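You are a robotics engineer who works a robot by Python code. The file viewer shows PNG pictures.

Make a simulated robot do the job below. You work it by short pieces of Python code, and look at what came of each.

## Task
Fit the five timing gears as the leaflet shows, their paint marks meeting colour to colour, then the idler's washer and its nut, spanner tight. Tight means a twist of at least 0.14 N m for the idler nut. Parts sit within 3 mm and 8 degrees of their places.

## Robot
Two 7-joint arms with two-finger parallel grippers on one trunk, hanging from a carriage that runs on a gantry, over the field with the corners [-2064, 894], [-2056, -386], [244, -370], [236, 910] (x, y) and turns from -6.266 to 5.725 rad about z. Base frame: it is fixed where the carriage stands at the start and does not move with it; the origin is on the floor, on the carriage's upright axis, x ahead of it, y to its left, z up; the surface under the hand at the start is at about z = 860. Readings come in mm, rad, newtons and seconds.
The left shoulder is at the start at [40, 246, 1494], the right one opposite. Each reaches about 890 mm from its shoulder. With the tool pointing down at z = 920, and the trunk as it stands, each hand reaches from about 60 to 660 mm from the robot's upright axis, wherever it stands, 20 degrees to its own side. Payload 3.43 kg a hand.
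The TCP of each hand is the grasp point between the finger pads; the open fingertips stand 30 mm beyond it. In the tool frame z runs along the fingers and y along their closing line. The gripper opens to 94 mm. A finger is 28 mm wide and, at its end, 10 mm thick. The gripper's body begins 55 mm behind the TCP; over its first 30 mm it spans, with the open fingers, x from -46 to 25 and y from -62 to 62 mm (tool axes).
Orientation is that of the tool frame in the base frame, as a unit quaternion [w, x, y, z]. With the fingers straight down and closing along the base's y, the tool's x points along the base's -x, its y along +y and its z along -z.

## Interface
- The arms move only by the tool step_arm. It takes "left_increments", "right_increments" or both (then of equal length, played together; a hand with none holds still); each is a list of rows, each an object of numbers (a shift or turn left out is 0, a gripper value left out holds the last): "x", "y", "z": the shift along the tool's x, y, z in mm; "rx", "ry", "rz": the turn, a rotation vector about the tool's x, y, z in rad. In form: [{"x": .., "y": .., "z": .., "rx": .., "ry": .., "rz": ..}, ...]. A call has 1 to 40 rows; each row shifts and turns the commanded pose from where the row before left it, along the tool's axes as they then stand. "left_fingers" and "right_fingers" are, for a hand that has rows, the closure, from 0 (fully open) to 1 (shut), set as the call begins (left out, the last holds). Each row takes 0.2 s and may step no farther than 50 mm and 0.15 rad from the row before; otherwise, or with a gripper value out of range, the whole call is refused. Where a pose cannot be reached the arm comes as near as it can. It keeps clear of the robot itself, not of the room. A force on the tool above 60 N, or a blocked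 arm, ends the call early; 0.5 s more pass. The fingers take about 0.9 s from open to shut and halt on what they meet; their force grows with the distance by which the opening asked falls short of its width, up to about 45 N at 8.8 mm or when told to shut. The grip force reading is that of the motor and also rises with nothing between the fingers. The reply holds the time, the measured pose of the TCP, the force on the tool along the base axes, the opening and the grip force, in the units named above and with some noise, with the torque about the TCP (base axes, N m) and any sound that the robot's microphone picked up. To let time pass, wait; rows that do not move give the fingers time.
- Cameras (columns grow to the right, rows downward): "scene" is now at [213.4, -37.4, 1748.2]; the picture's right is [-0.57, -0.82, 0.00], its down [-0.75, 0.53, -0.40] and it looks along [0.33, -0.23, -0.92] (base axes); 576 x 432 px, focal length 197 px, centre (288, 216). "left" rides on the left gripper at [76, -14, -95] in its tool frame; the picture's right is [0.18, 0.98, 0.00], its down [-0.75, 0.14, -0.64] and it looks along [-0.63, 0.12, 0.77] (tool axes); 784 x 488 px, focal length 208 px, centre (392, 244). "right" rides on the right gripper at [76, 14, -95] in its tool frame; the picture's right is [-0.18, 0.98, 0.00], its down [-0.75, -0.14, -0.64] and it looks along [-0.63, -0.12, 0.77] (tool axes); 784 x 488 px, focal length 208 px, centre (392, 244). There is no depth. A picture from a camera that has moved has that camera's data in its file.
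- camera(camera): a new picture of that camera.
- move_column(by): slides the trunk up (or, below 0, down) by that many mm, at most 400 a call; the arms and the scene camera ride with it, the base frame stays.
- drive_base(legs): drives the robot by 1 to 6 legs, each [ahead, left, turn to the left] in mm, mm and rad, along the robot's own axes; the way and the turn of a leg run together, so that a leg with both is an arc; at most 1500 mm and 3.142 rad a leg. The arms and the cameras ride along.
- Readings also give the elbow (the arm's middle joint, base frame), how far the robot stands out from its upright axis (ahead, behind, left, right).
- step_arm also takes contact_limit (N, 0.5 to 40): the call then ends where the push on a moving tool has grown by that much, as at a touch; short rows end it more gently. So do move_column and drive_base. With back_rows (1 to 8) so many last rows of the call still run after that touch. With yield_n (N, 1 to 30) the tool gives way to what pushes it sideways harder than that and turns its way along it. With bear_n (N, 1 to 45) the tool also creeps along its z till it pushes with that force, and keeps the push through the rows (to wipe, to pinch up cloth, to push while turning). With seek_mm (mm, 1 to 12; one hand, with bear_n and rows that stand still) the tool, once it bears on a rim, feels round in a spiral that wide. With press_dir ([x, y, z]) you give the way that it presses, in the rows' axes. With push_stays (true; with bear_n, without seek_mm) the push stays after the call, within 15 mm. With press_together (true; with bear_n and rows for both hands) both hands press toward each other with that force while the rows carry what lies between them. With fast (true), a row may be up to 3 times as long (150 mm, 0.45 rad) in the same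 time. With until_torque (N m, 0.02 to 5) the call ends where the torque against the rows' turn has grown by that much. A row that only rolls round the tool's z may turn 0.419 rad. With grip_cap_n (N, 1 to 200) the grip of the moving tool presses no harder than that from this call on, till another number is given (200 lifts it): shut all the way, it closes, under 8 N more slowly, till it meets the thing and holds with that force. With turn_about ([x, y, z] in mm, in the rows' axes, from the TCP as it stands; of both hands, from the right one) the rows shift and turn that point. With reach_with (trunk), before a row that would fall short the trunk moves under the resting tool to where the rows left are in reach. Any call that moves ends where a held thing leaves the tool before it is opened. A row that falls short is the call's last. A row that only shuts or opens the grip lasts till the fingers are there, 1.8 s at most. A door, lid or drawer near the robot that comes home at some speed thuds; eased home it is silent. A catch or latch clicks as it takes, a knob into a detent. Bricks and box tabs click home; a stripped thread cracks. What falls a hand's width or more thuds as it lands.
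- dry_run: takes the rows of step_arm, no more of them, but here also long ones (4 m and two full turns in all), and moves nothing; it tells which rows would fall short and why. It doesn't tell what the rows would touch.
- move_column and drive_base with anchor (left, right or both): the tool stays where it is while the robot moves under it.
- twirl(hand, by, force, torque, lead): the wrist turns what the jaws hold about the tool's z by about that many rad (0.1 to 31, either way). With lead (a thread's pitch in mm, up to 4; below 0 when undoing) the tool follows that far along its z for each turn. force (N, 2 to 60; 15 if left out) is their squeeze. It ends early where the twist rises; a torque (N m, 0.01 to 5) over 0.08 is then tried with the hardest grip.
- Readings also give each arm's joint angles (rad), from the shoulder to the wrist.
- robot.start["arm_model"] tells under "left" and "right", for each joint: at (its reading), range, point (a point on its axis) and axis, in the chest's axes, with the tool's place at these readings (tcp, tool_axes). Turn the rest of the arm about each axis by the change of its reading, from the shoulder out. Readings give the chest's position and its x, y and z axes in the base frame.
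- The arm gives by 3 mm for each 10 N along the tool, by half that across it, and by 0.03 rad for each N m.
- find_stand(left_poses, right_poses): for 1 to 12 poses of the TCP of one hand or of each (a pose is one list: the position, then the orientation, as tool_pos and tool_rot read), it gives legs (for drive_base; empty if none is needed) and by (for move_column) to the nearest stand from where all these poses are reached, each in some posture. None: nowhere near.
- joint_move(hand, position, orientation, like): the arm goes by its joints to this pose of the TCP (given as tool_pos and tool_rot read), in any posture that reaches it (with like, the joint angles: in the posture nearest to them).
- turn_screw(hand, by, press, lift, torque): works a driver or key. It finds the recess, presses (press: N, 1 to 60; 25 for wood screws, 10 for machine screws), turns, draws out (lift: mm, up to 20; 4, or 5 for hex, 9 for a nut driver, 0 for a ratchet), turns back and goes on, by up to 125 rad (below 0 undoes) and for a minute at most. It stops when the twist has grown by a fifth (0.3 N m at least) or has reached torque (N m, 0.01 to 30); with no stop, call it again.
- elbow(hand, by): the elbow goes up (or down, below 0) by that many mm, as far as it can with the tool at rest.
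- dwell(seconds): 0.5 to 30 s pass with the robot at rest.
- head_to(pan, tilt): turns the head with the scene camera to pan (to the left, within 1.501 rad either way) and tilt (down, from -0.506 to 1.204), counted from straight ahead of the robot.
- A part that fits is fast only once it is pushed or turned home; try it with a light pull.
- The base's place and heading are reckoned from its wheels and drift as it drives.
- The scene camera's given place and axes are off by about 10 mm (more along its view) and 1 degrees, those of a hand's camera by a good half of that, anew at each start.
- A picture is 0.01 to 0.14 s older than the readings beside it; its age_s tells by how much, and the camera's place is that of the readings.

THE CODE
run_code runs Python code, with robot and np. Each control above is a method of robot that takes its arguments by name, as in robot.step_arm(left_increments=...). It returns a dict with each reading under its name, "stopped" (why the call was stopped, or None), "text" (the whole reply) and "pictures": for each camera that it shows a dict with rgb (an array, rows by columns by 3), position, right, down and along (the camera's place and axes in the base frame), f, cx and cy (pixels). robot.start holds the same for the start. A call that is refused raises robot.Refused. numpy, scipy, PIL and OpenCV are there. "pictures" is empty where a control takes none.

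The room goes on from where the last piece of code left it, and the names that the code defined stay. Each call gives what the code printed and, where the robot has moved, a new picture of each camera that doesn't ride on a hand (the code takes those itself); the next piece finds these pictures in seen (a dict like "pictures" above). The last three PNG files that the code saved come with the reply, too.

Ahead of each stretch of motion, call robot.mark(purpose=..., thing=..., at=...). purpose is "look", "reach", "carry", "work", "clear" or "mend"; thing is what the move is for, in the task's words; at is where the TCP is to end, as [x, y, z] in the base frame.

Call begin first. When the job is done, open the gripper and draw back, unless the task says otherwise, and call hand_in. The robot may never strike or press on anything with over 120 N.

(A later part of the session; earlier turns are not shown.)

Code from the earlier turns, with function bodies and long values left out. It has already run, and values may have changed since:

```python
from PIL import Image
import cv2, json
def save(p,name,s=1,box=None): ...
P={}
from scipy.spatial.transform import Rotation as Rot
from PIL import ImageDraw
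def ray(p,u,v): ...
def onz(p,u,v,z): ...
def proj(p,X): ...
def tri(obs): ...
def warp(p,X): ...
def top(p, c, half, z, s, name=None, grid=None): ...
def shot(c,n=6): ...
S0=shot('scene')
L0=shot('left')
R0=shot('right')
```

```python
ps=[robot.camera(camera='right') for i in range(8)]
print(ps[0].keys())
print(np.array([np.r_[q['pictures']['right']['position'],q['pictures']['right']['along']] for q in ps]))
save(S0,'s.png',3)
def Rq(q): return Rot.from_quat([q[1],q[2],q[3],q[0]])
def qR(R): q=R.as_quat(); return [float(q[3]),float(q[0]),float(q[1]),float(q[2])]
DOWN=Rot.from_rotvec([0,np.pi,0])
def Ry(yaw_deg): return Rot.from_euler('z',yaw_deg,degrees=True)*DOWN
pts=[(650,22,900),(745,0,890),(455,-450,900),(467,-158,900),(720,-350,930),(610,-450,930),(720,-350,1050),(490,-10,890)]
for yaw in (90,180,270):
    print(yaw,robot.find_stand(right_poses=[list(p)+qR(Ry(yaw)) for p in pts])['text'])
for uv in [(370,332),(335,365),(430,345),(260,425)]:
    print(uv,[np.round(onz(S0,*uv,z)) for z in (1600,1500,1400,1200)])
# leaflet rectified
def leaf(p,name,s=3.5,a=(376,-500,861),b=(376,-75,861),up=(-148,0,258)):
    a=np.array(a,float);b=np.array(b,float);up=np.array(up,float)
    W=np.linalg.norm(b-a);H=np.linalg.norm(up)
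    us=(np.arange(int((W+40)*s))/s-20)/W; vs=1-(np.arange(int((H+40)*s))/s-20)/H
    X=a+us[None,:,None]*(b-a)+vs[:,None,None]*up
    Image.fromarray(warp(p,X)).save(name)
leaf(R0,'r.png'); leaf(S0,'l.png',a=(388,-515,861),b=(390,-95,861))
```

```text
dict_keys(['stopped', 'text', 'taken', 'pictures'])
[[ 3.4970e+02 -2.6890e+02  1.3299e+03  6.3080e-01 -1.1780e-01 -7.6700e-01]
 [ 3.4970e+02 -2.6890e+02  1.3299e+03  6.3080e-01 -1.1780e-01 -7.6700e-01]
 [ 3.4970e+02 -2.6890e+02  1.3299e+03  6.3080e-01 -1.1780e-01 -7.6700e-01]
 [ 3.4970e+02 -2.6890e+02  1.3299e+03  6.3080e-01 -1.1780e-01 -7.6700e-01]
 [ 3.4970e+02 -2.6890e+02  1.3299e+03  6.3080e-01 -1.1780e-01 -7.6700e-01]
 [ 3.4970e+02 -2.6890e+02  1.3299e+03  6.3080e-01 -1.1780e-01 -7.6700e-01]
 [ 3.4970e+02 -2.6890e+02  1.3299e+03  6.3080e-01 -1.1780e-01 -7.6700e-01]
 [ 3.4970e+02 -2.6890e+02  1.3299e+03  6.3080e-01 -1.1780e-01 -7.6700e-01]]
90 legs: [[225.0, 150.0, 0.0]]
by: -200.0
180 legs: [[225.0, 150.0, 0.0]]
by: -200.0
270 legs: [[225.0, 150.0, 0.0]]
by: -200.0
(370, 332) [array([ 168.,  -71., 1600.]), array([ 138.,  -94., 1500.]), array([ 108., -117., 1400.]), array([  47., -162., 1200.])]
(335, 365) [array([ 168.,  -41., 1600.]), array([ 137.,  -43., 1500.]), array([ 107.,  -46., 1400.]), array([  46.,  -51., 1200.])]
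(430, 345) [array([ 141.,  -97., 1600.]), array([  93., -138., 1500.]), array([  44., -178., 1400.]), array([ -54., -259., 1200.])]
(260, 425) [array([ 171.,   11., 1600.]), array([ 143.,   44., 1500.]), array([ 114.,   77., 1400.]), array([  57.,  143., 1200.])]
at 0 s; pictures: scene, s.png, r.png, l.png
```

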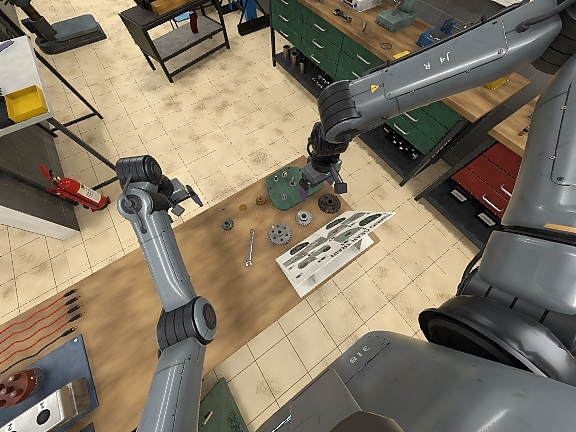

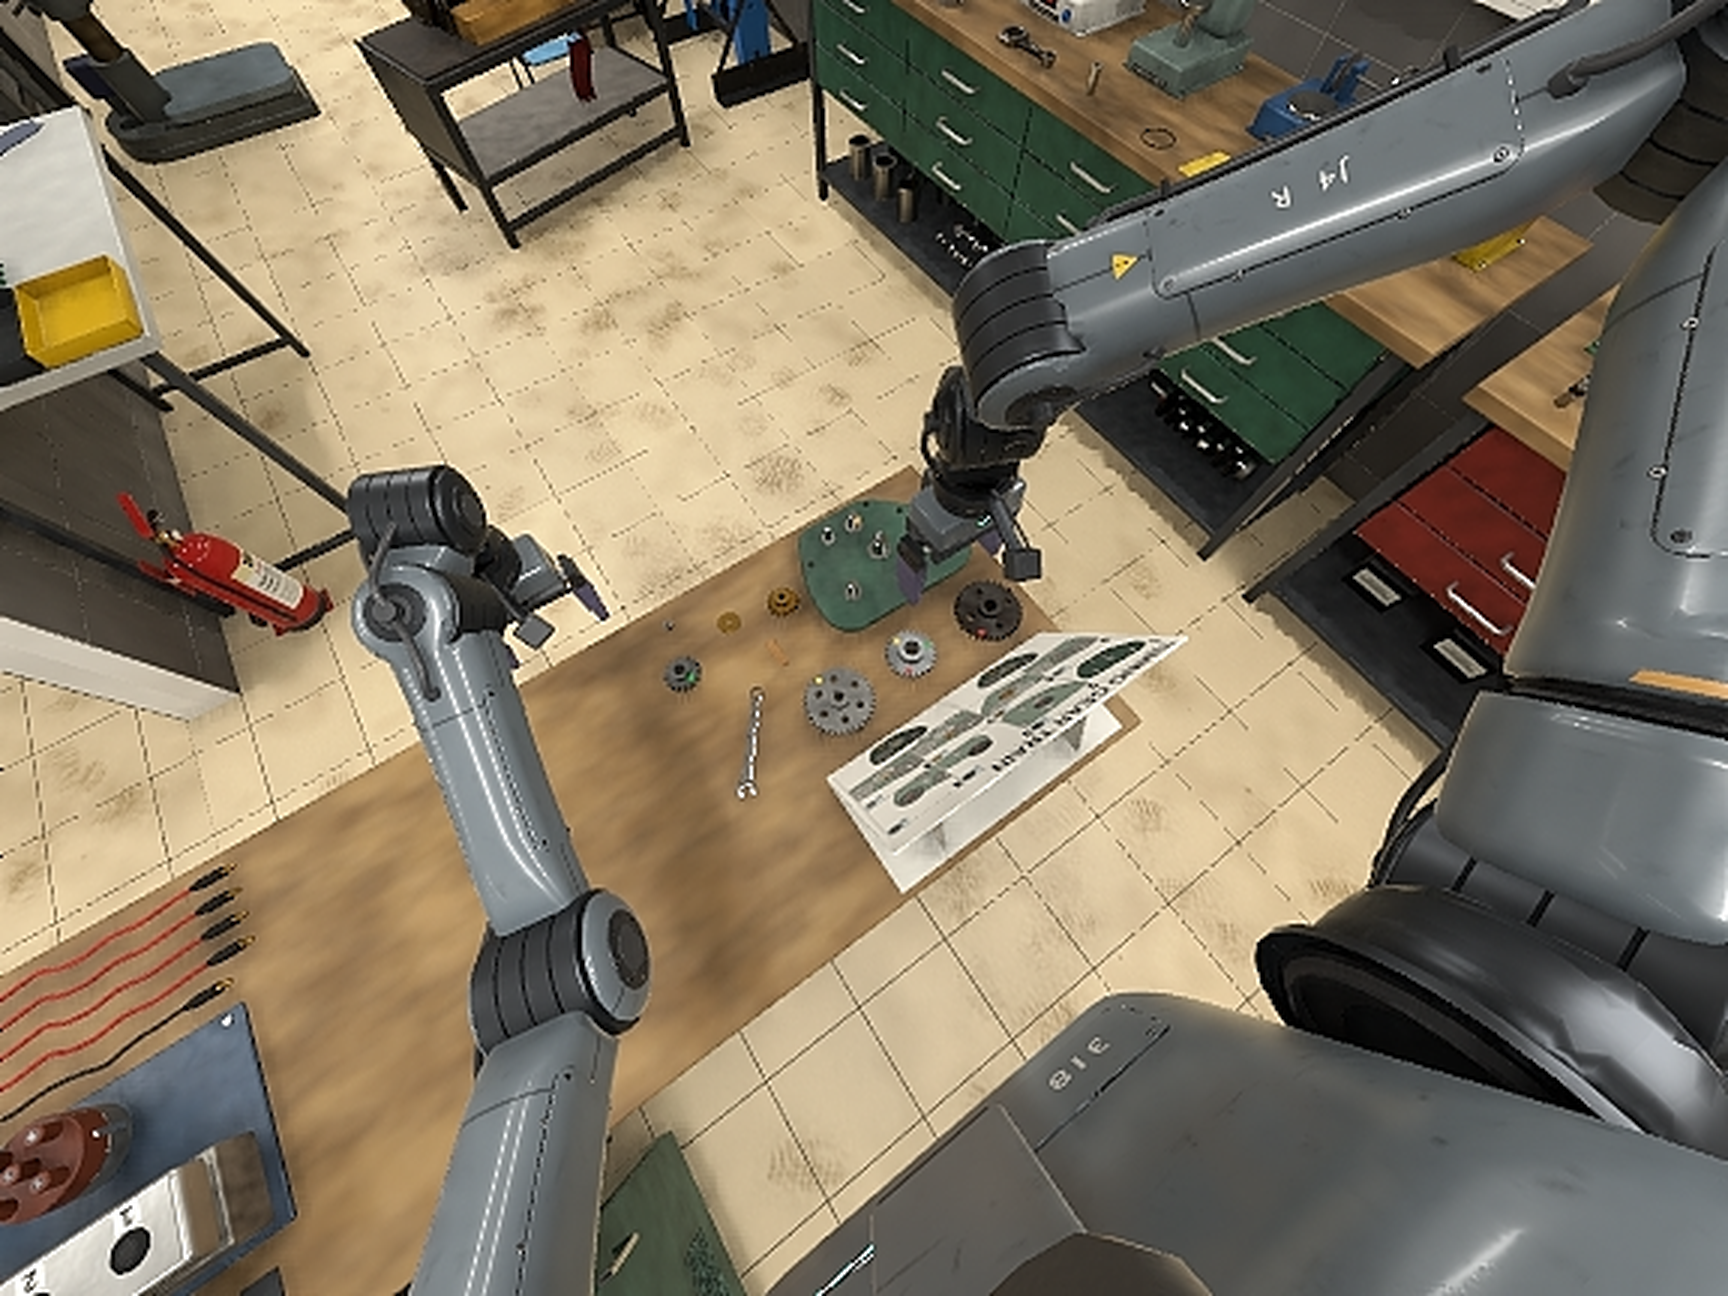

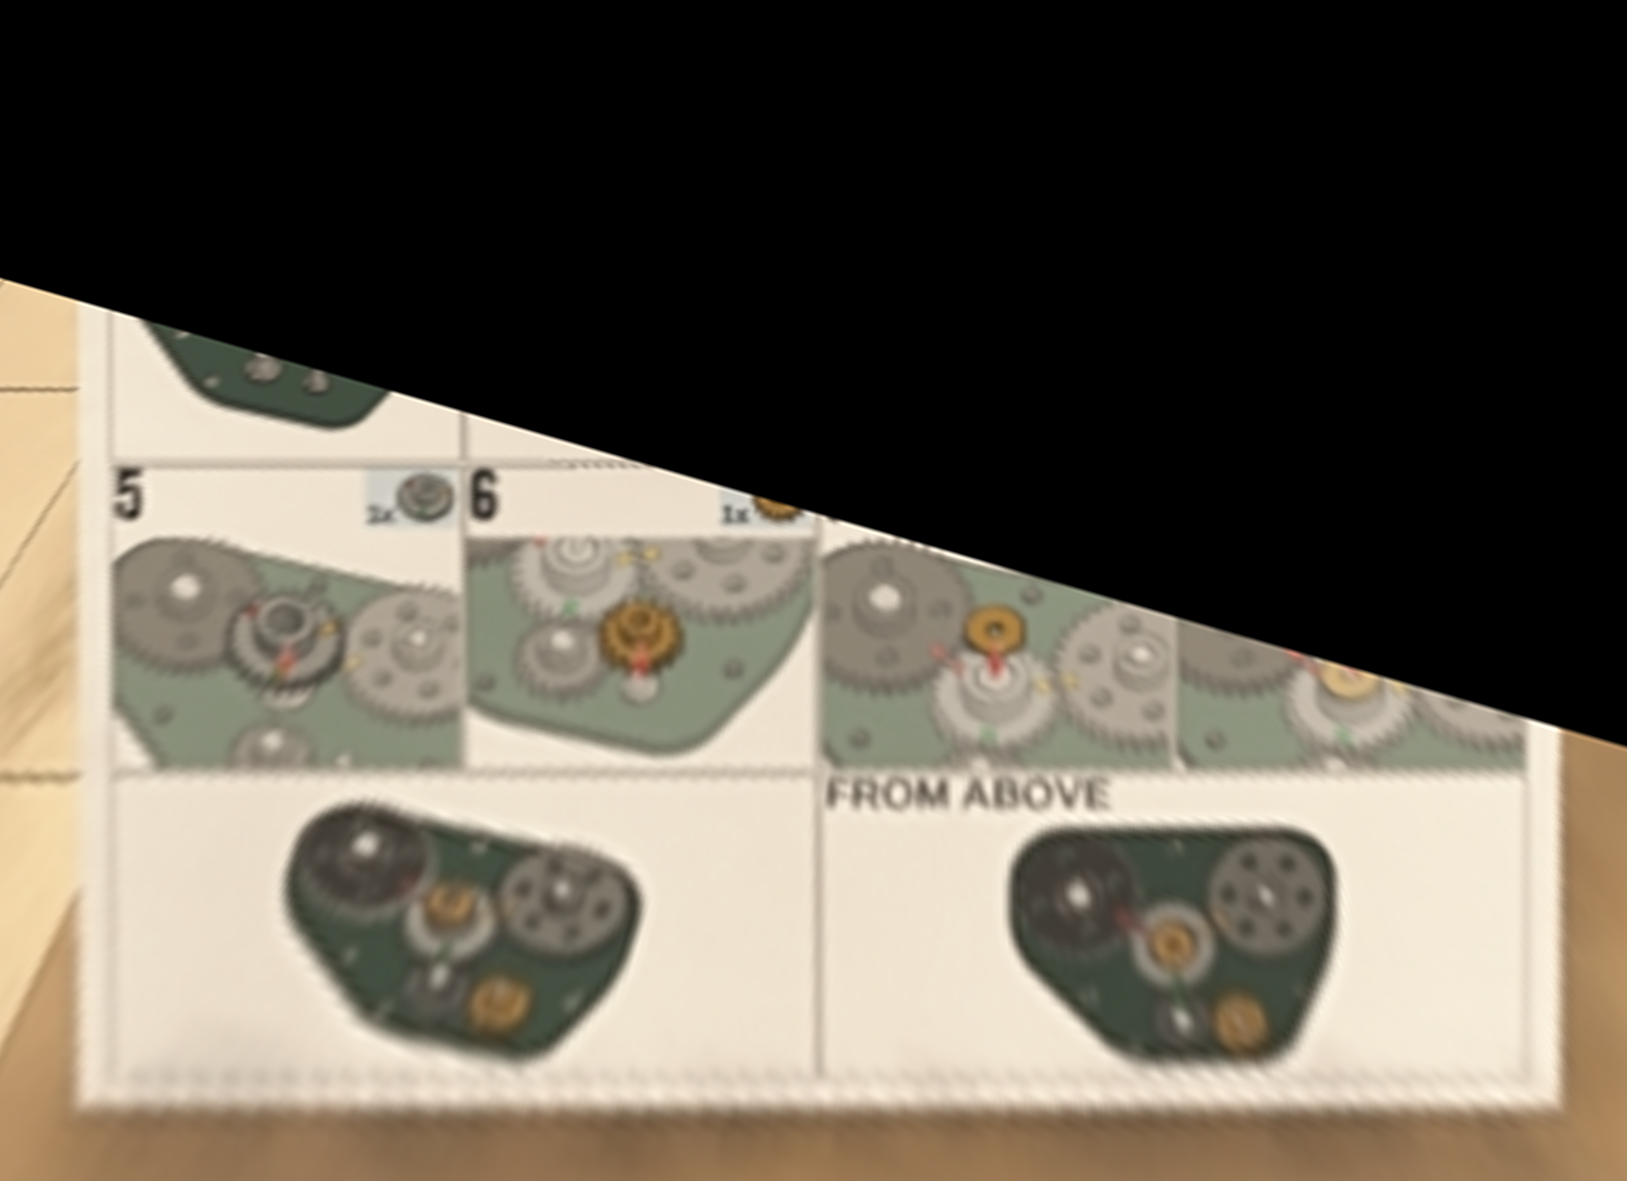

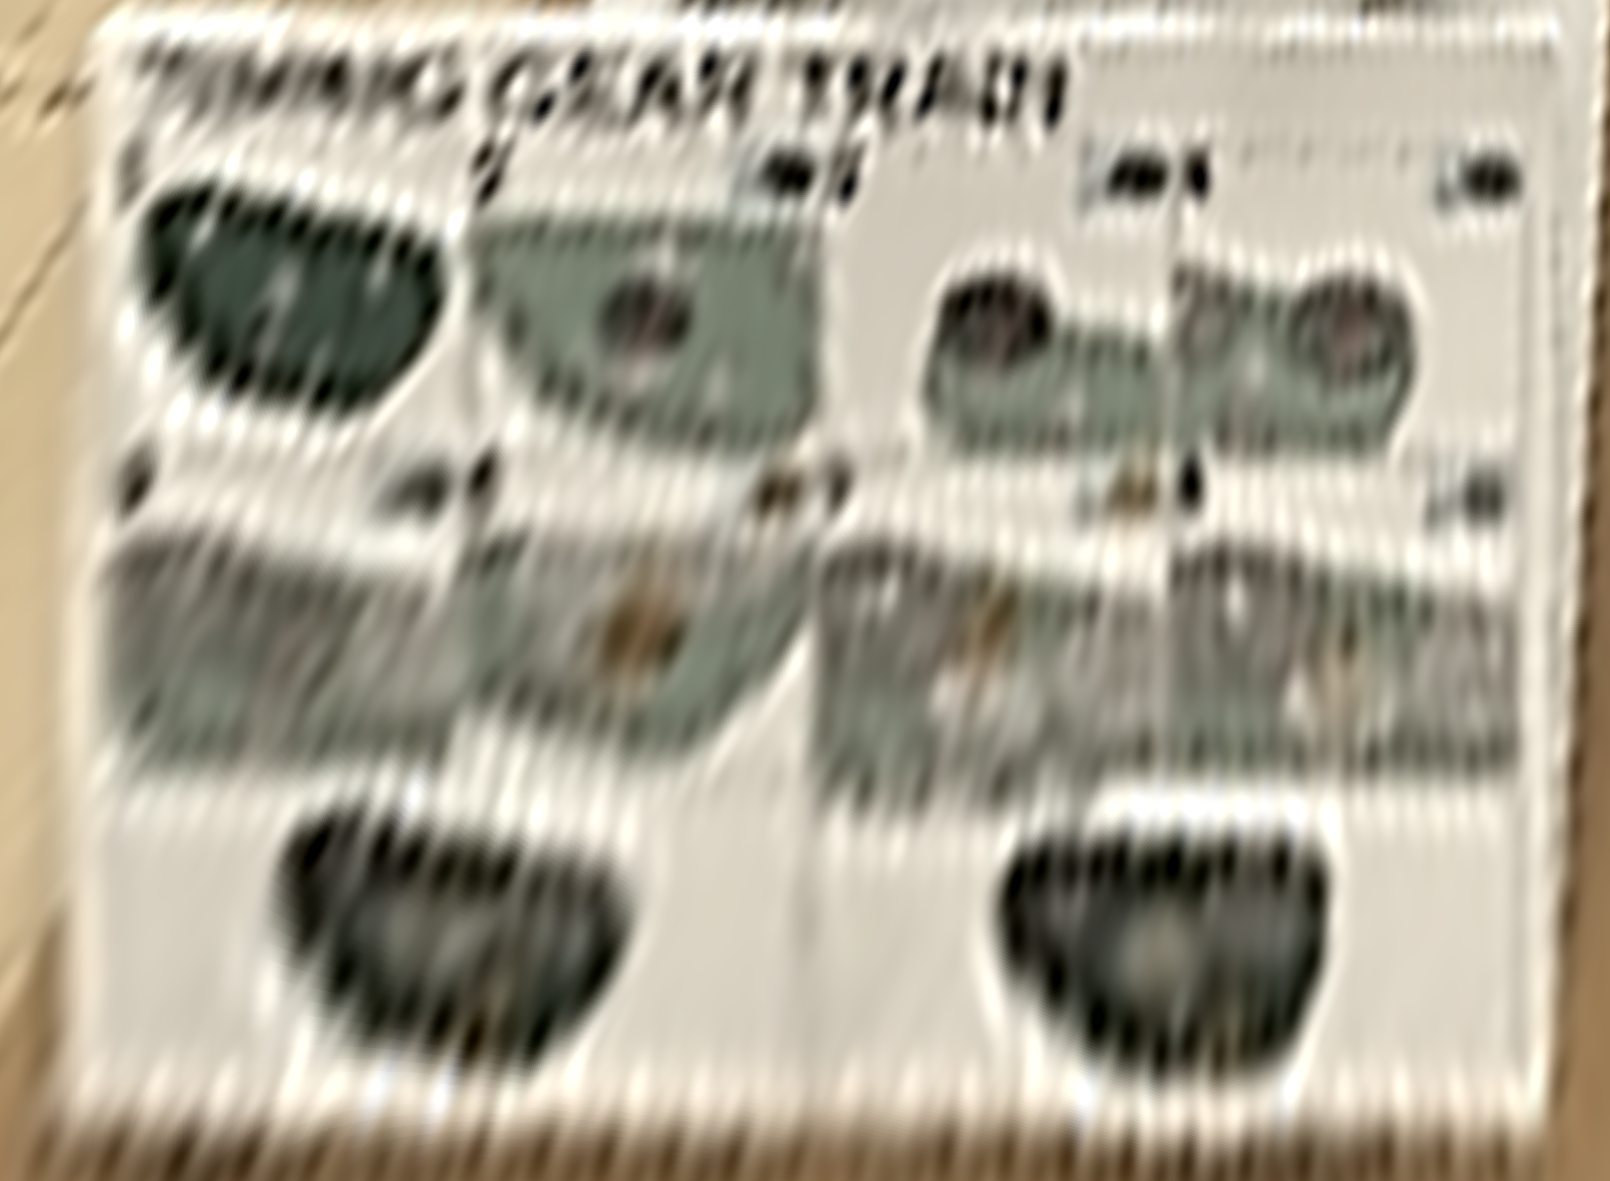

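```python
from scipy.optimize import least_squares
AM=robot.start['arm_model']
def fk(hand,q,full=False):
    m=AM[hand];R=np.eye(3);t=np.zeros(3);pts=[]
    for i in range(7):
        a=np.array(m['axis'][i]);a=a/np.linalg.norm(a);p=np.array(m['point'][i])
        pts.append(R@p+t)
        Ri=Rot.from_rotvec(a*(q[i]-m['at'][i])).as_matrix()
        t=t+R@(p-Ri@p);R=R@Ri
    tcp=R@np.array(m['tcp'])+t; Rt=R@np.array(m['tool_axes']).T
    return (tcp,Rt,pts) if full else (tcp,Rt)
def ik(hand,pos,R,chest,q0):
    rg=np.array(AM[hand]['range']);mid=rg.mean(1);half=(rg[:,1]-rg[:,0])/2
    def f(q):
        t,Rt=fk(hand,q)
        return np.r_[t+chest-pos,300*Rot.from_matrix(Rt@R.as_matrix().T).as_rotvec(),0.5*(q-q0),1*((q-mid)/half)**4]
    s=least_squares(f,np.clip(q0,rg[:,0]+.01,rg[:,1]-.01),bounds=(rg[:,0],rg[:,1]))
    return s.x,np.linalg.norm(s.fun[:6]),fk(hand,s.x,True)[2][3]+chest
np.set_printoptions(precision=2,suppress=True,linewidth=170)
q0=np.array(robot.start['right_joint angles']);q0[6]=0.5
for chest in [(200,80,1364),(220,60,1394),(220,80,1340)]:
    print(chest)
    for p in pts:
        q,e,el=ik('right',np.array(p),Ry(120),np.array(chest),q0);print(p,q,round(e,1),el.round())
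```

```text
(200, 80, 1364)
(650, 22, 900) [-1.15  2.57  0.64  2.09 -0.57 -0.02  0.82] 168.0 [ 519. -335. 1461.]
(745, 0, 890) [-1.15  2.57  0.62  1.93 -0.54  0.06  0.72] 189.3 [ 519. -336. 1460.]
(455, -450, 900) [-0.62  1.82 -0.34  1.91 -0.59 -0.09 -0.19] 0.0 [ 306. -497. 1406.]
(467, -158, 900) [-1.15  2.57  0.23  2.34 -0.4  -0.32  0.75] 52.5 [ 516. -345. 1453.]
(720, -350, 930) [-1.15  2.57  0.12  1.55 -0.33  0.34  0.43] 30.3 [ 514. -347. 1452.]
(610, -450, 930) [-1.1   2.19  0.14  1.6  -0.52  0.24  0.06] 0.0 [ 433. -439. 1427.]
(720, -350, 1050) [-1.02  2.39  0.44  1.55 -0.84  0.4   0.19] 0.0 [ 473. -389. 1473.]
(490, -10, 890) [-1.15  2.57  0.51  2.36 -0.52 -0.22  0.9 ] 140.0 [ 518. -338. 1458.]
(220, 60, 1394)
(650, 22, 900) [-1.15  2.57  0.6   2.13 -0.52 -0.06  0.83] 195.5 [ 539. -356. 1490.]
(745, 0, 890) [-1.15  2.57  0.59  1.98 -0.49  0.02  0.74] 212.9 [ 539. -356. 1490.]
(455, -450, 900) [-0.66  1.66 -0.27  1.92 -0.65 -0.2  -0.26] 0.0 [ 298. -524. 1394.]
(467, -158, 900) [-1.15  2.57  0.19  2.37 -0.34 -0.34  0.72] 88.1 [ 535. -366. 1483.]
(720, -350, 930) [-1.15  2.57  0.11  1.65 -0.3   0.25  0.47] 46.1 [ 534. -368. 1482.]
(610, -450, 930) [-1.15  2.32 -0.01  1.67 -0.29  0.19  0.21] 2.5 [ 484. -434. 1459.]
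(720, -350, 1050) [-1.06  2.38  0.43  1.63 -0.79  0.32  0.27] 0.0 [ 496. -410. 1494.]
(490, -10, 890) [-1.15  2.57  0.46  2.38 -0.46 -0.25  0.88] 173.7 [ 538. -359. 1487.]
(220, 80, 1340)
(650, 22, 900) [-1.15  2.57  0.68  2.13 -0.62 -0.03  0.86] 149.3 [ 539. -334. 1438.]
(745, 0, 890) [-1.15  2.57  0.66  1.95 -0.58  0.06  0.74] 167.6 [ 539. -335. 1437.]
(455, -450, 900) [-0.53  1.97 -0.55  2.01 -0.43 -0.06 -0.13] 0.0 [ 341. -485. 1426.]
(467, -158, 900) [-1.15  2.57  0.25  2.41 -0.45 -0.38  0.8 ] 36.1 [ 536. -344. 1430.]
(720, -350, 930) [-1.15  2.57  0.14  1.55 -0.38  0.37  0.42] 1.6 [ 534. -347. 1428.]
(610, -450, 930) [-0.96  2.1   0.11  1.7  -0.63  0.19  0.  ] 0.0 [ 421. -457. 1415.]
(720, -350, 1050) [-0.92  2.33  0.43  1.65 -0.9   0.38  0.19] 0.0 [ 471. -402. 1464.]
(490, -10, 890) [-1.15  2.57  0.55  2.41 -0.57 -0.24  0.96] 125.6 [ 539. -337. 1435.]
at 0 s; pictures: none, as the robot has not moved
```

```python
rg=np.array(AM['right']['range'])
def ikmid(hand,pos,R,chest,q0):
    rg=np.array(AM[hand]['range']);mid=rg.mean(1);half=(rg[:,1]-rg[:,0])/2
    def f(q):
        t,Rt=fk(hand,q)
        return np.r_[t+chest-pos,300*Rot.from_matrix(Rt@R.as_matrix().T).as_rotvec(),3*((q-mid)/half)[:6]**3]
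    s=least_squares(f,np.clip(q0,rg[:,0]+.01,rg[:,1]-.01),bounds=(rg[:,0],rg[:,1]))
    return s.x,np.linalg.norm(s.fun[:6]),fk(hand,s.x,True)[2][3]+chest
q0=np.array([1.2,0.5,-1.2,1.3,0,0.8,0])
for chest in [(200,80,1364),(220,80,1340),(220,110,1310)]:
    print(chest)
    for p in pts:
        q,e,el=ikmid('right',np.array(p),Ry(120),np.array(chest),q0);print(p,q,round(e,1),el.round())
```

```text
(200, 80, 1364)
(650, 22, 900) [ 1.41  0.24 -1.99  1.5  -1.1  -0.12  0.75] 0.0 [ 570. -218. 1298.]
(745, 0, 890) [ 1.35  0.15 -1.93  1.05 -1.13  0.    0.42] 0.0 [ 569. -188. 1280.]
(455, -450, 900) [ 0.1   1.64 -0.88  1.89 -0.8  -0.15 -0.3 ] 0.0 [ 260. -506. 1367.]
(467, -158, 900) [ 1.18  0.96 -1.91  2.22 -1.14 -0.56  0.65] 0.0 [ 440. -426. 1272.]
(720, -350, 930) [ 1.41  0.9  -1.87  1.27 -1.13  0.03 -0.13] 0.0 [ 469. -413. 1318.]
(610, -450, 930) [ 1.22  1.29 -1.67  1.5  -1.13 -0.06 -0.32] 0.0 [ 355. -483. 1319.]
(720, -350, 1050) [ 1.81  0.95 -2.11  1.46 -1.24  0.18 -0.02] 0.0 [ 456. -426. 1401.]
(490, -10, 890) [ 1.35  0.37 -2.08  2.02 -1.11 -0.43  1.08] 0.0 [ 555. -262. 1278.]
(220, 80, 1340)
(650, 22, 900) [ 1.49  0.25 -2.03  1.64 -1.1  -0.11  0.85] 0.0 [ 593. -224. 1299.]
(745, 0, 890) [ 1.43  0.2  -1.98  1.24 -1.12  0.01  0.54] 0.0 [ 593. -207. 1282.]
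(455, -450, 900) [ 0.1   1.76 -0.94  1.99 -0.73 -0.13 -0.26] 0.0 [ 274. -504. 1381.]
(467, -158, 900) [ 1.27  0.97 -1.98  2.33 -1.17 -0.56  0.75] 0.1 [ 462. -429. 1265.]
(720, -350, 930) [ 1.49  0.98 -1.91  1.42 -1.16  0.01 -0.08] 0.0 [ 472. -431. 1311.]
(610, -450, 930) [ 1.25  1.37 -1.65  1.61 -1.18 -0.08 -0.3 ] 0.0 [ 351. -492. 1307.]
(720, -350, 1050) [ 1.91  1.01 -2.16  1.57 -1.28  0.18  0.02] 0.0 [ 457. -439. 1392.]
(490, -10, 890) [ 1.43  0.34 -2.12  2.13 -1.12 -0.42  1.21] 0.0 [ 583. -253. 1278.]
(220, 110, 1310)
(650, 22, 900) [ 1.58  0.34 -2.05  1.75 -1.1  -0.07  0.87] 0.0 [ 589. -223. 1299.]
(745, 0, 890) [ 1.53  0.29 -2.02  1.36 -1.11  0.05  0.57] 0.0 [ 592. -207. 1281.]
(455, -450, 900) [ 0.15  1.85 -0.97  1.98 -0.72 -0.02 -0.29] 0.0 [ 267. -469. 1381.]
(467, -158, 900) [ 1.36  1.11 -1.98  2.4  -1.21 -0.5   0.7 ] 0.1 [ 430. -427. 1261.]
(720, -350, 930) [ 1.58  1.03 -1.96  1.41 -1.19  0.07 -0.13] 0.0 [ 460. -411. 1300.]
(610, -450, 930) [ 1.35  1.41 -1.68  1.57 -1.25 -0.03 -0.37] 0.0 [ 341. -466. 1289.]
(720, -350, 1050) [ 2.02  1.03 -2.22  1.53 -1.32  0.23 -0.06] 0.0 [ 446. -413. 1377.]
(490, -10, 890) [ 1.52  0.43 -2.13  2.24 -1.12 -0.39  1.21] 0.0 [ 578. -254. 1278.]
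at 0 s; pictures: none, as the robot has not moved
```

```python
LAST={}
def show(r,full=False):
    global LAST
    LAST=r
    if full: print(r['text']);return
    R=Rq(r['right_tool_rot']);e=(R*DOWN.inv()).as_euler('zyx',degrees=True)
    print('t',r['t'],'stop',r['stopped'],'pos',r['right_tool_pos'],'yaw,tilt',np.round([e[0]%360,e[1],e[2]],2),'F',r['right_force'],'T',r['right_wrist_torque'],'open',r['right_opening'],r['right_grip_force'],'q',r['right_joint angles'],'chest',r['chest position'])
    known=set(robot.start.keys())
    for l in r['text'].split('\n'):
        if l.split(':')[0] not in known: print('   >',l)
robot.mark(purpose='reach',thing='small green-marked timing gear',at=[626,-212,1119])
r=robot.drive_base(legs=[[200,70,0]]);show(r,True)
R1=shot('right');R1['r']=r
if not r['stopped']:
    r=robot.move_column(by=-115);show(r,True)
    R2=shot('right');R2['r']=r;L2=shot('left')
    save(R1,'s.png',2);save(R2,'r.png',2);save(L2,'l.png',2)
```

```text
t: 1.9
left_tool_pos: [826.1, 172.6, 1183.7]
left_tool_rot: [0.001, -0.001, 1.0, 0.0]
left_force: [0.2, 0.0, 0.4]
left_wrist_torque: [0.0, -0.06, -0.04]
left_opening: 93.9
left_grip_force: 0.0
left_joint angles: [0.74, -0.201, -0.072, 1.185, -0.267, -1.953, 0.436]
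left_elbow: [486.3, 246.0, 1270.8]
right_tool_pos: [628.9, -211.6, 1233.1]
right_tool_rot: [0.0, 0.001, 1.0, -0.001]
right_force: [0.7, -0.3, 0.2]
right_wrist_torque: [-0.01, 0.02, 0.0]
right_opening: 94.2
right_grip_force: 0.0
right_joint angles: [-0.843, 2.402, 0.602, 2.091, -0.96, 0.25, 2.742]
right_elbow: [453.7, -387.3, 1652.4]
trunk travel left (down, up): [-647.0, 134.0]
robot x, y, heading: [201.2, 73.9, -0.002]
stands out: [675.0, 94.0, 314.0, 544.0]
chest position: [202.6, 70.8, 1494.2]
chest axes: [[1.0, 0.0011, 0.0001], [-0.0011, 1.0, 0.0], [-0.0001, 0.0, 1.0]]
head pan, tilt: [-0.611, 1.155]
t: 3.9
left_tool_pos: [827.1, 174.2, 1067.0]
left_tool_rot: [0.001, -0.001, 1.0, 0.0]
left_force: [0.1, 0.2, 1.3]
left_wrist_torque: [-0.04, 0.0, -0.01]
left_opening: 93.9
left_grip_force: 0.0
left_joint angles: [0.74, -0.201, -0.07, 1.183, -0.269, -1.953, 0.438]
left_elbow: [489.3, 248.0, 1155.9]
right_tool_pos: [628.4, -210.7, 1119.3]
right_tool_rot: [0.0, 0.001, 1.0, -0.001]
right_force: [0.9, -0.7, -0.1]
right_wrist_torque: [0.02, 0.04, -0.01]
right_opening: 94.2
right_grip_force: 0.1
right_joint angles: [-0.845, 2.4, 0.604, 2.091, -0.96, 0.248, 2.74]
right_elbow: [455.5, -392.4, 1534.9]
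trunk travel left (down, up): [-532.0, 249.0]
robot x, y, heading: [200.7, 73.3, 0.004]
stands out: [675.0, 94.0, 314.0, 544.0]
chest position: [203.7, 70.2, 1379.9]
chest axes: [[1.0, 0.0011, 0.0001], [-0.0011, 1.0, 0.0], [-0.0001, 0.0, 1.0]]
head pan, tilt: [-0.611, 1.155]
at 4 s; pictures: scene, s.png, r.png, l.png
```

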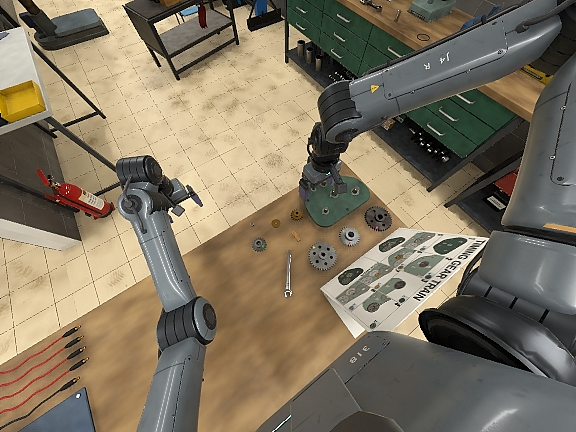

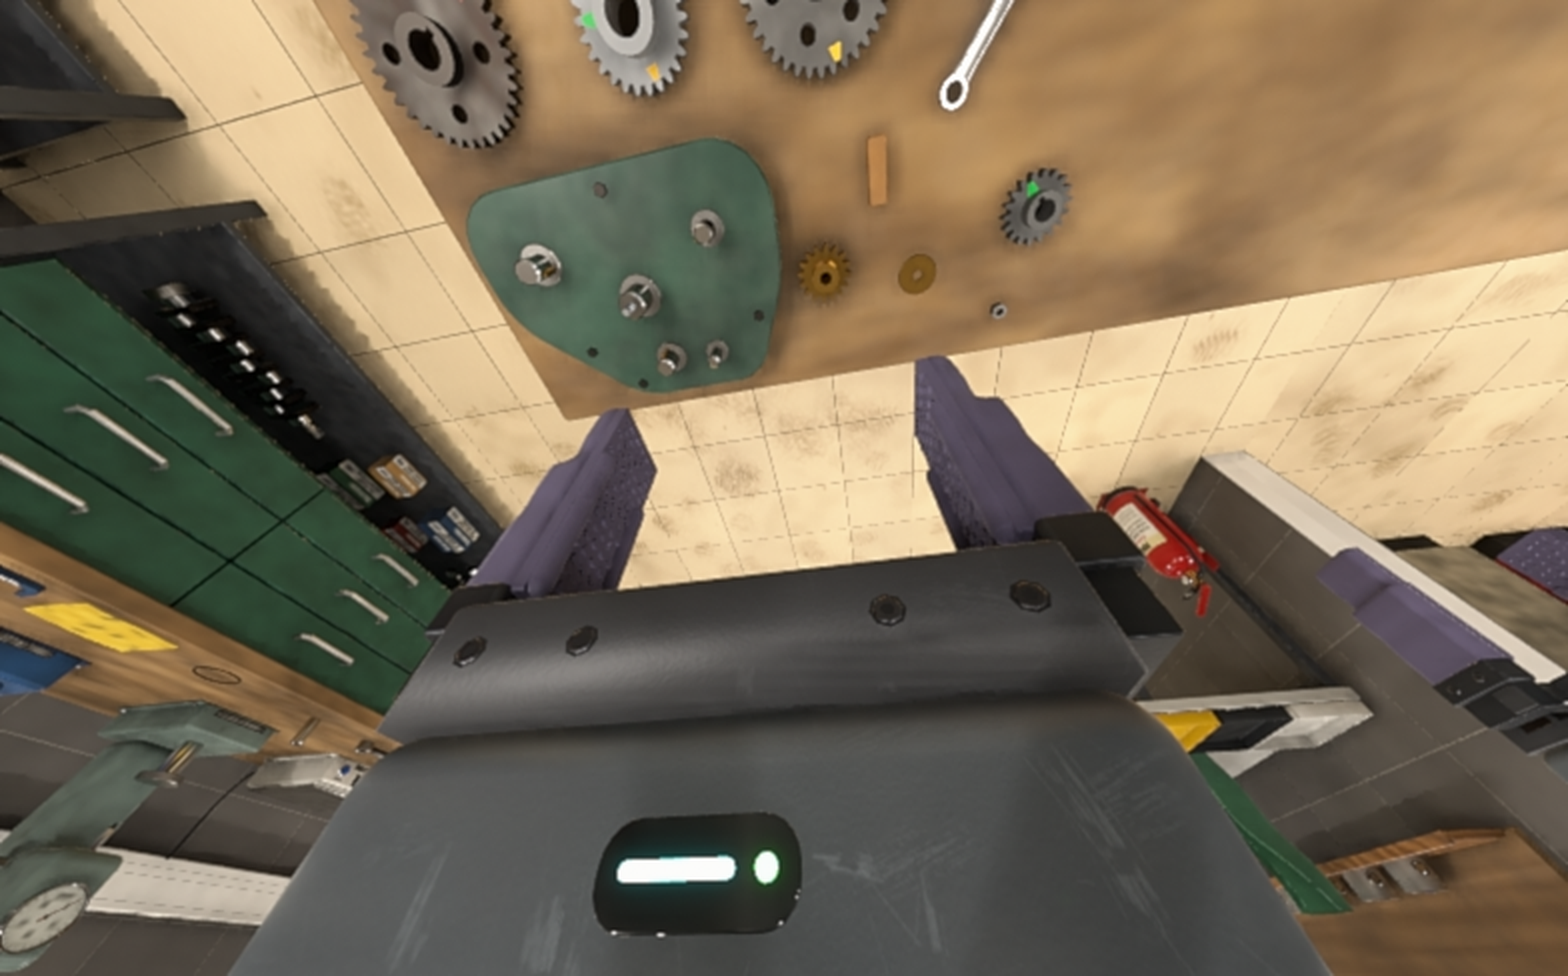

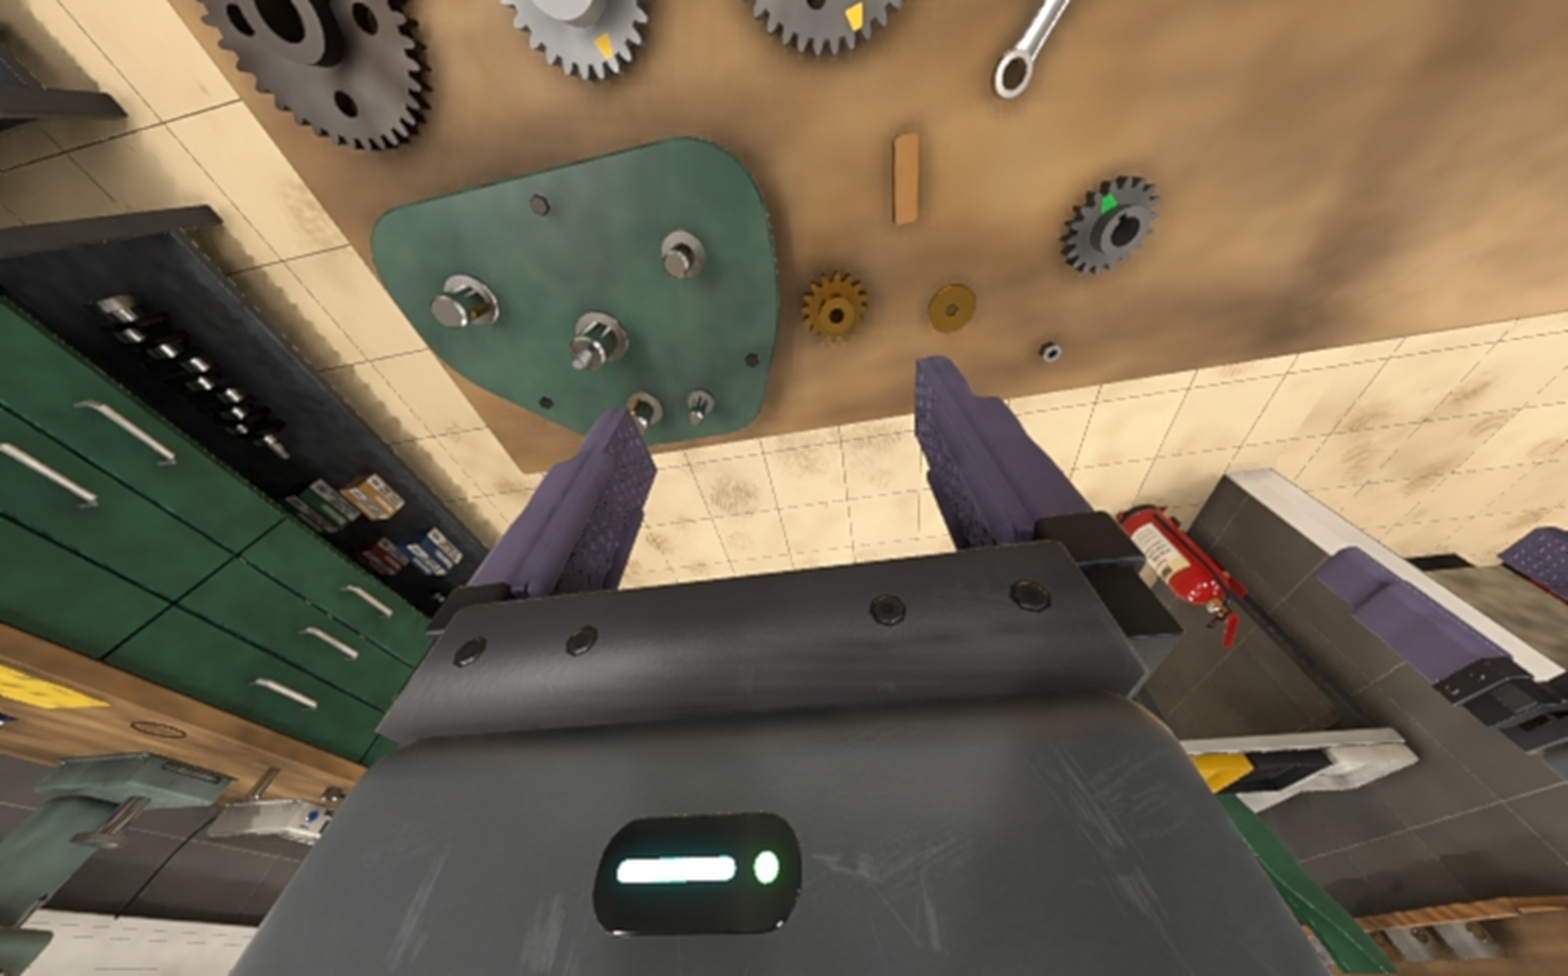

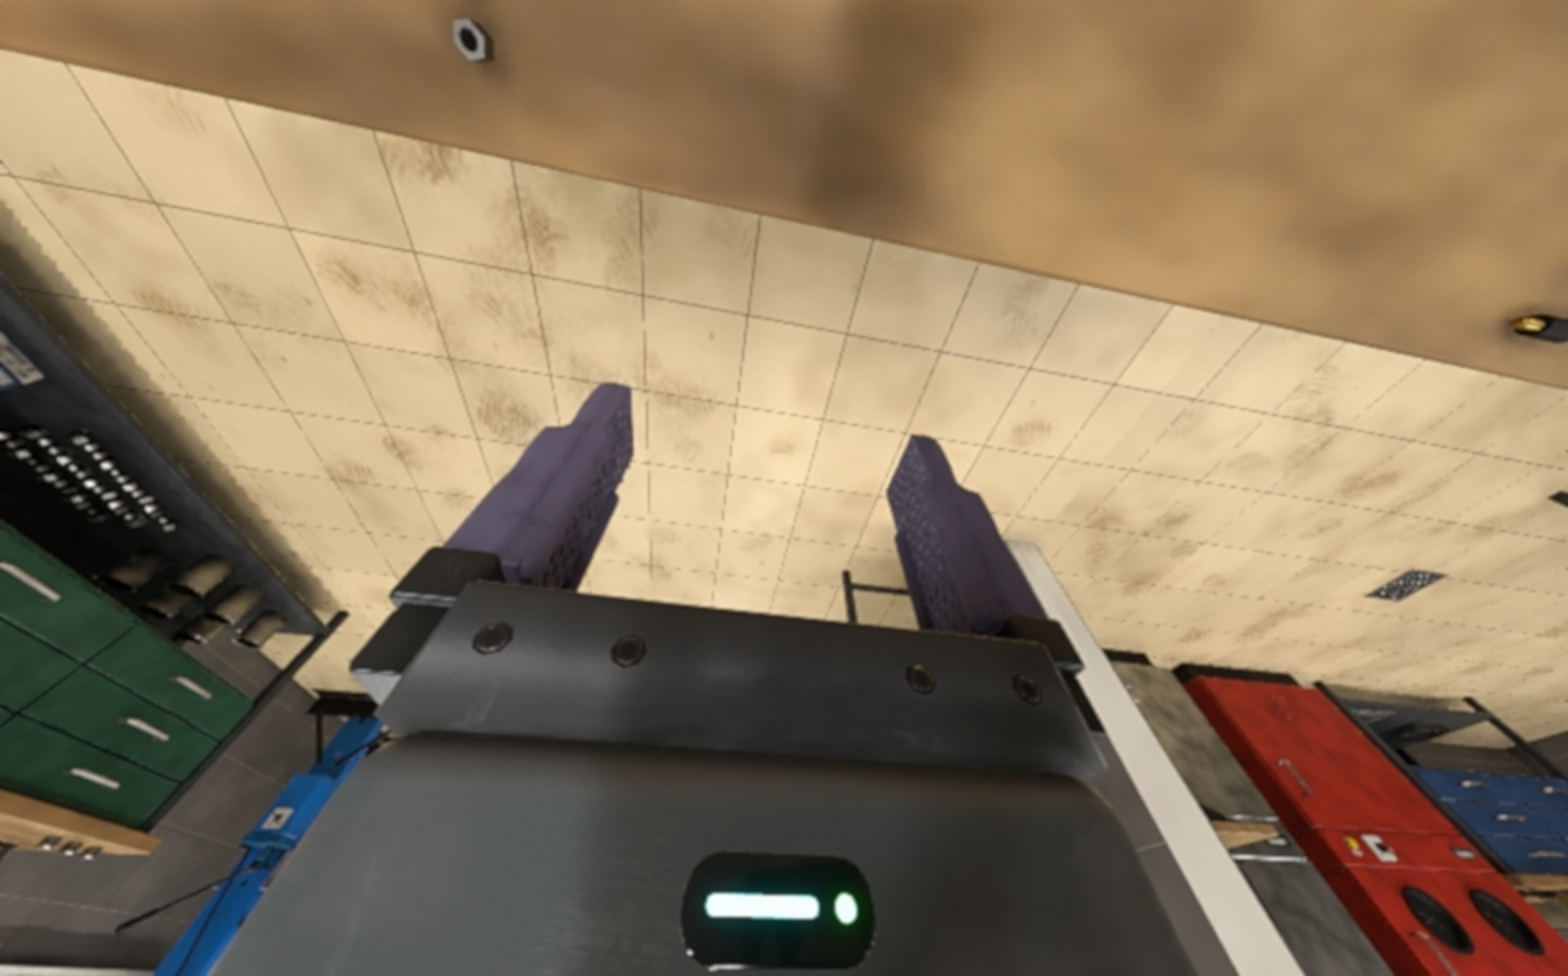

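```python
from scipy.spatial.transform import Slerp
from scipy.ndimage import gaussian_filter1d
CMD={'right':(np.array([628.6,-211.2,1119.0]),Ry(0)),'left':(np.array([826.6,173.4,1068.]),Ry(0))}
def rows_from(p0,R0_,poses):
    rows=[]
    for p,R in poses:
        d=R0_.inv().apply(p-p0);w=(R0_.inv()*R).as_rotvec()
        rows.append(dict(x=float(d[0]),y=float(d[1]),z=float(d[2]),rx=float(w[0]),ry=float(w[1]),rz=float(w[2])));p0,R0_=p,R
    return rows
def path(hand,wps,vmax=40,wmax=0.13,blend=25,nmin=2):
    # wps: list of (pos,Rot or None); corners rounded by quadratic Beziers, eased ends
    p0,R0_=CMD[hand];K=[np.r_[p0,0,0,0]];Rp=R0_
    for p,R in wps:
        R=Rp if R is None else R
        K.append(np.r_[np.array(p,float),K[-1][3:]+(R*Rp.inv()).as_rotvec()]);Rp=R
    K=np.array(K)
    def dist(a,b): return max(np.linalg.norm((a-b)[:3])/vmax,np.linalg.norm((a-b)[3:])/wmax)
    D=[K[0]]
    for i in range(1,len(K)-1):
        l1=np.linalg.norm((K[i]-K[i-1])[:3]);l2=np.linalg.norm((K[i+1]-K[i])[:3])
        a=K[i]+(K[i-1]-K[i])*min(.5,blend/max(l1,1e-6));b=K[i]+(K[i+1]-K[i])*min(.5,blend/max(l2,1e-6))
        for t in np.linspace(0,1,12): D.append((1-t)**2*a+2*t*(1-t)*K[i]+t*t*b)
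    D.append(K[-1]);D=np.array(D)
    s=np.r_[0,np.cumsum([dist(D[i],D[i+1])+1e-9 for i in range(len(D)-1)])]
    n=nmin
    while True:
        v=np.minimum(1,np.minimum(np.arange(n)+.7,np.arange(n)[::-1]+.5)/2.0)
        if v.sum()>=s[-1]: break
        n+=1
    ss=np.cumsum(v)/v.sum()*s[-1]
    Q=np.stack([np.interp(ss,s,D[:,k]) for k in range(6)],1)
    poses=[(q[:3],Rot.from_rotvec(q[3:])*R0_) for q in Q];poses[-1]=(K[-1][:3],Rp)
    return rows_from(p0,R0_,poses),poses[-1]
def go(wps,opening=None,hand='right',vmax=40,wmax=0.13,blend=25,nmin=2,**kw):
    rows,end=path(hand,wps,vmax,wmax,blend,nmin)
    a={hand+'_increments':rows}
    if opening is not None: a[hand+'_fingers']=float(np.clip(1-opening/94,0,1))
    r=robot.step_arm(**a,**kw);CMD[hand]=end
    if r['stopped']: CMD[hand]=(np.array(r[hand+'_tool_pos']),Rq(r[hand+'_tool_rot']))
    show(r);return r
VIEWS={}
def view(name,n=5):
    p=shot('right',n);p['r']=LAST;p['cmd']=CMD['right'];VIEWS[name]=p;return p
R0['r']=robot.start
VIEWS.update(R0=R0,R1=R1,R2=R2)
print(tri([(R0,1069/2,396/2),(R1,1045/2,210/2),(R2,1125/2,231/2)]))
print(tri([(R1,917/2,274/2),(R2,952/2,308/2)]))
rows,end=path('right',[((650,15,985),Ry(100))])
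print(len(rows),robot.dry_run(right_increments=rows)['text'])
rowsL,endL=path('left',[((720,400,1130),None)])
print(len(rowsL),robot.dry_run(left_increments=rowsL)['text'])
CH=np.array([203,70.5,1379.])
print(ikmid('right',np.array([650,15,985]),Ry(100),CH,np.array([1.2,0.5,-1.2,1.3,0,0.8,0])))
S2=shot('scene');leaf(S2,'s.png',a=(388,-515,861),b=(390,-95,861))
```

```text
(array([643.56,  25.7 , 878.18]), [array([1.3, 0.1]), array([-0.5,  0.5]), array([-1.6, -0.4])])
(array([676.36, -85.78, 875.35]), [array([-0.,  0.]), array([-0., -0.])])
16 right hand would fall short: row 7, 8, 9, 10, 11, 12, 13, 14, 15, 16 (row 7: joint 1, 2 at its end (1 is at the shoulder); short by 10.0 mm and 0.07 rad; another posture of the arm reaches the last pose; with reach_with the robot looks for a place from which the rows are in reach)
9 left hand would fall short: row 1, 2, 3, 4, 5, 6, 7, 8, 9 (row 1: the arm would meet the robot's body; short by 6.0 mm and 0.0 rad; another posture of the arm reaches the last pose; with reach_with the robot looks for a place from which the rows are in reach)
(array([ 1.62,  0.24, -2.06,  1.67, -1.1 ,  0.01,  1.24]), np.float64(0.016749475253742457), array([ 579.07, -228.84, 1382.2 ]))
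at 4 s; pictures: scene, s.png
```

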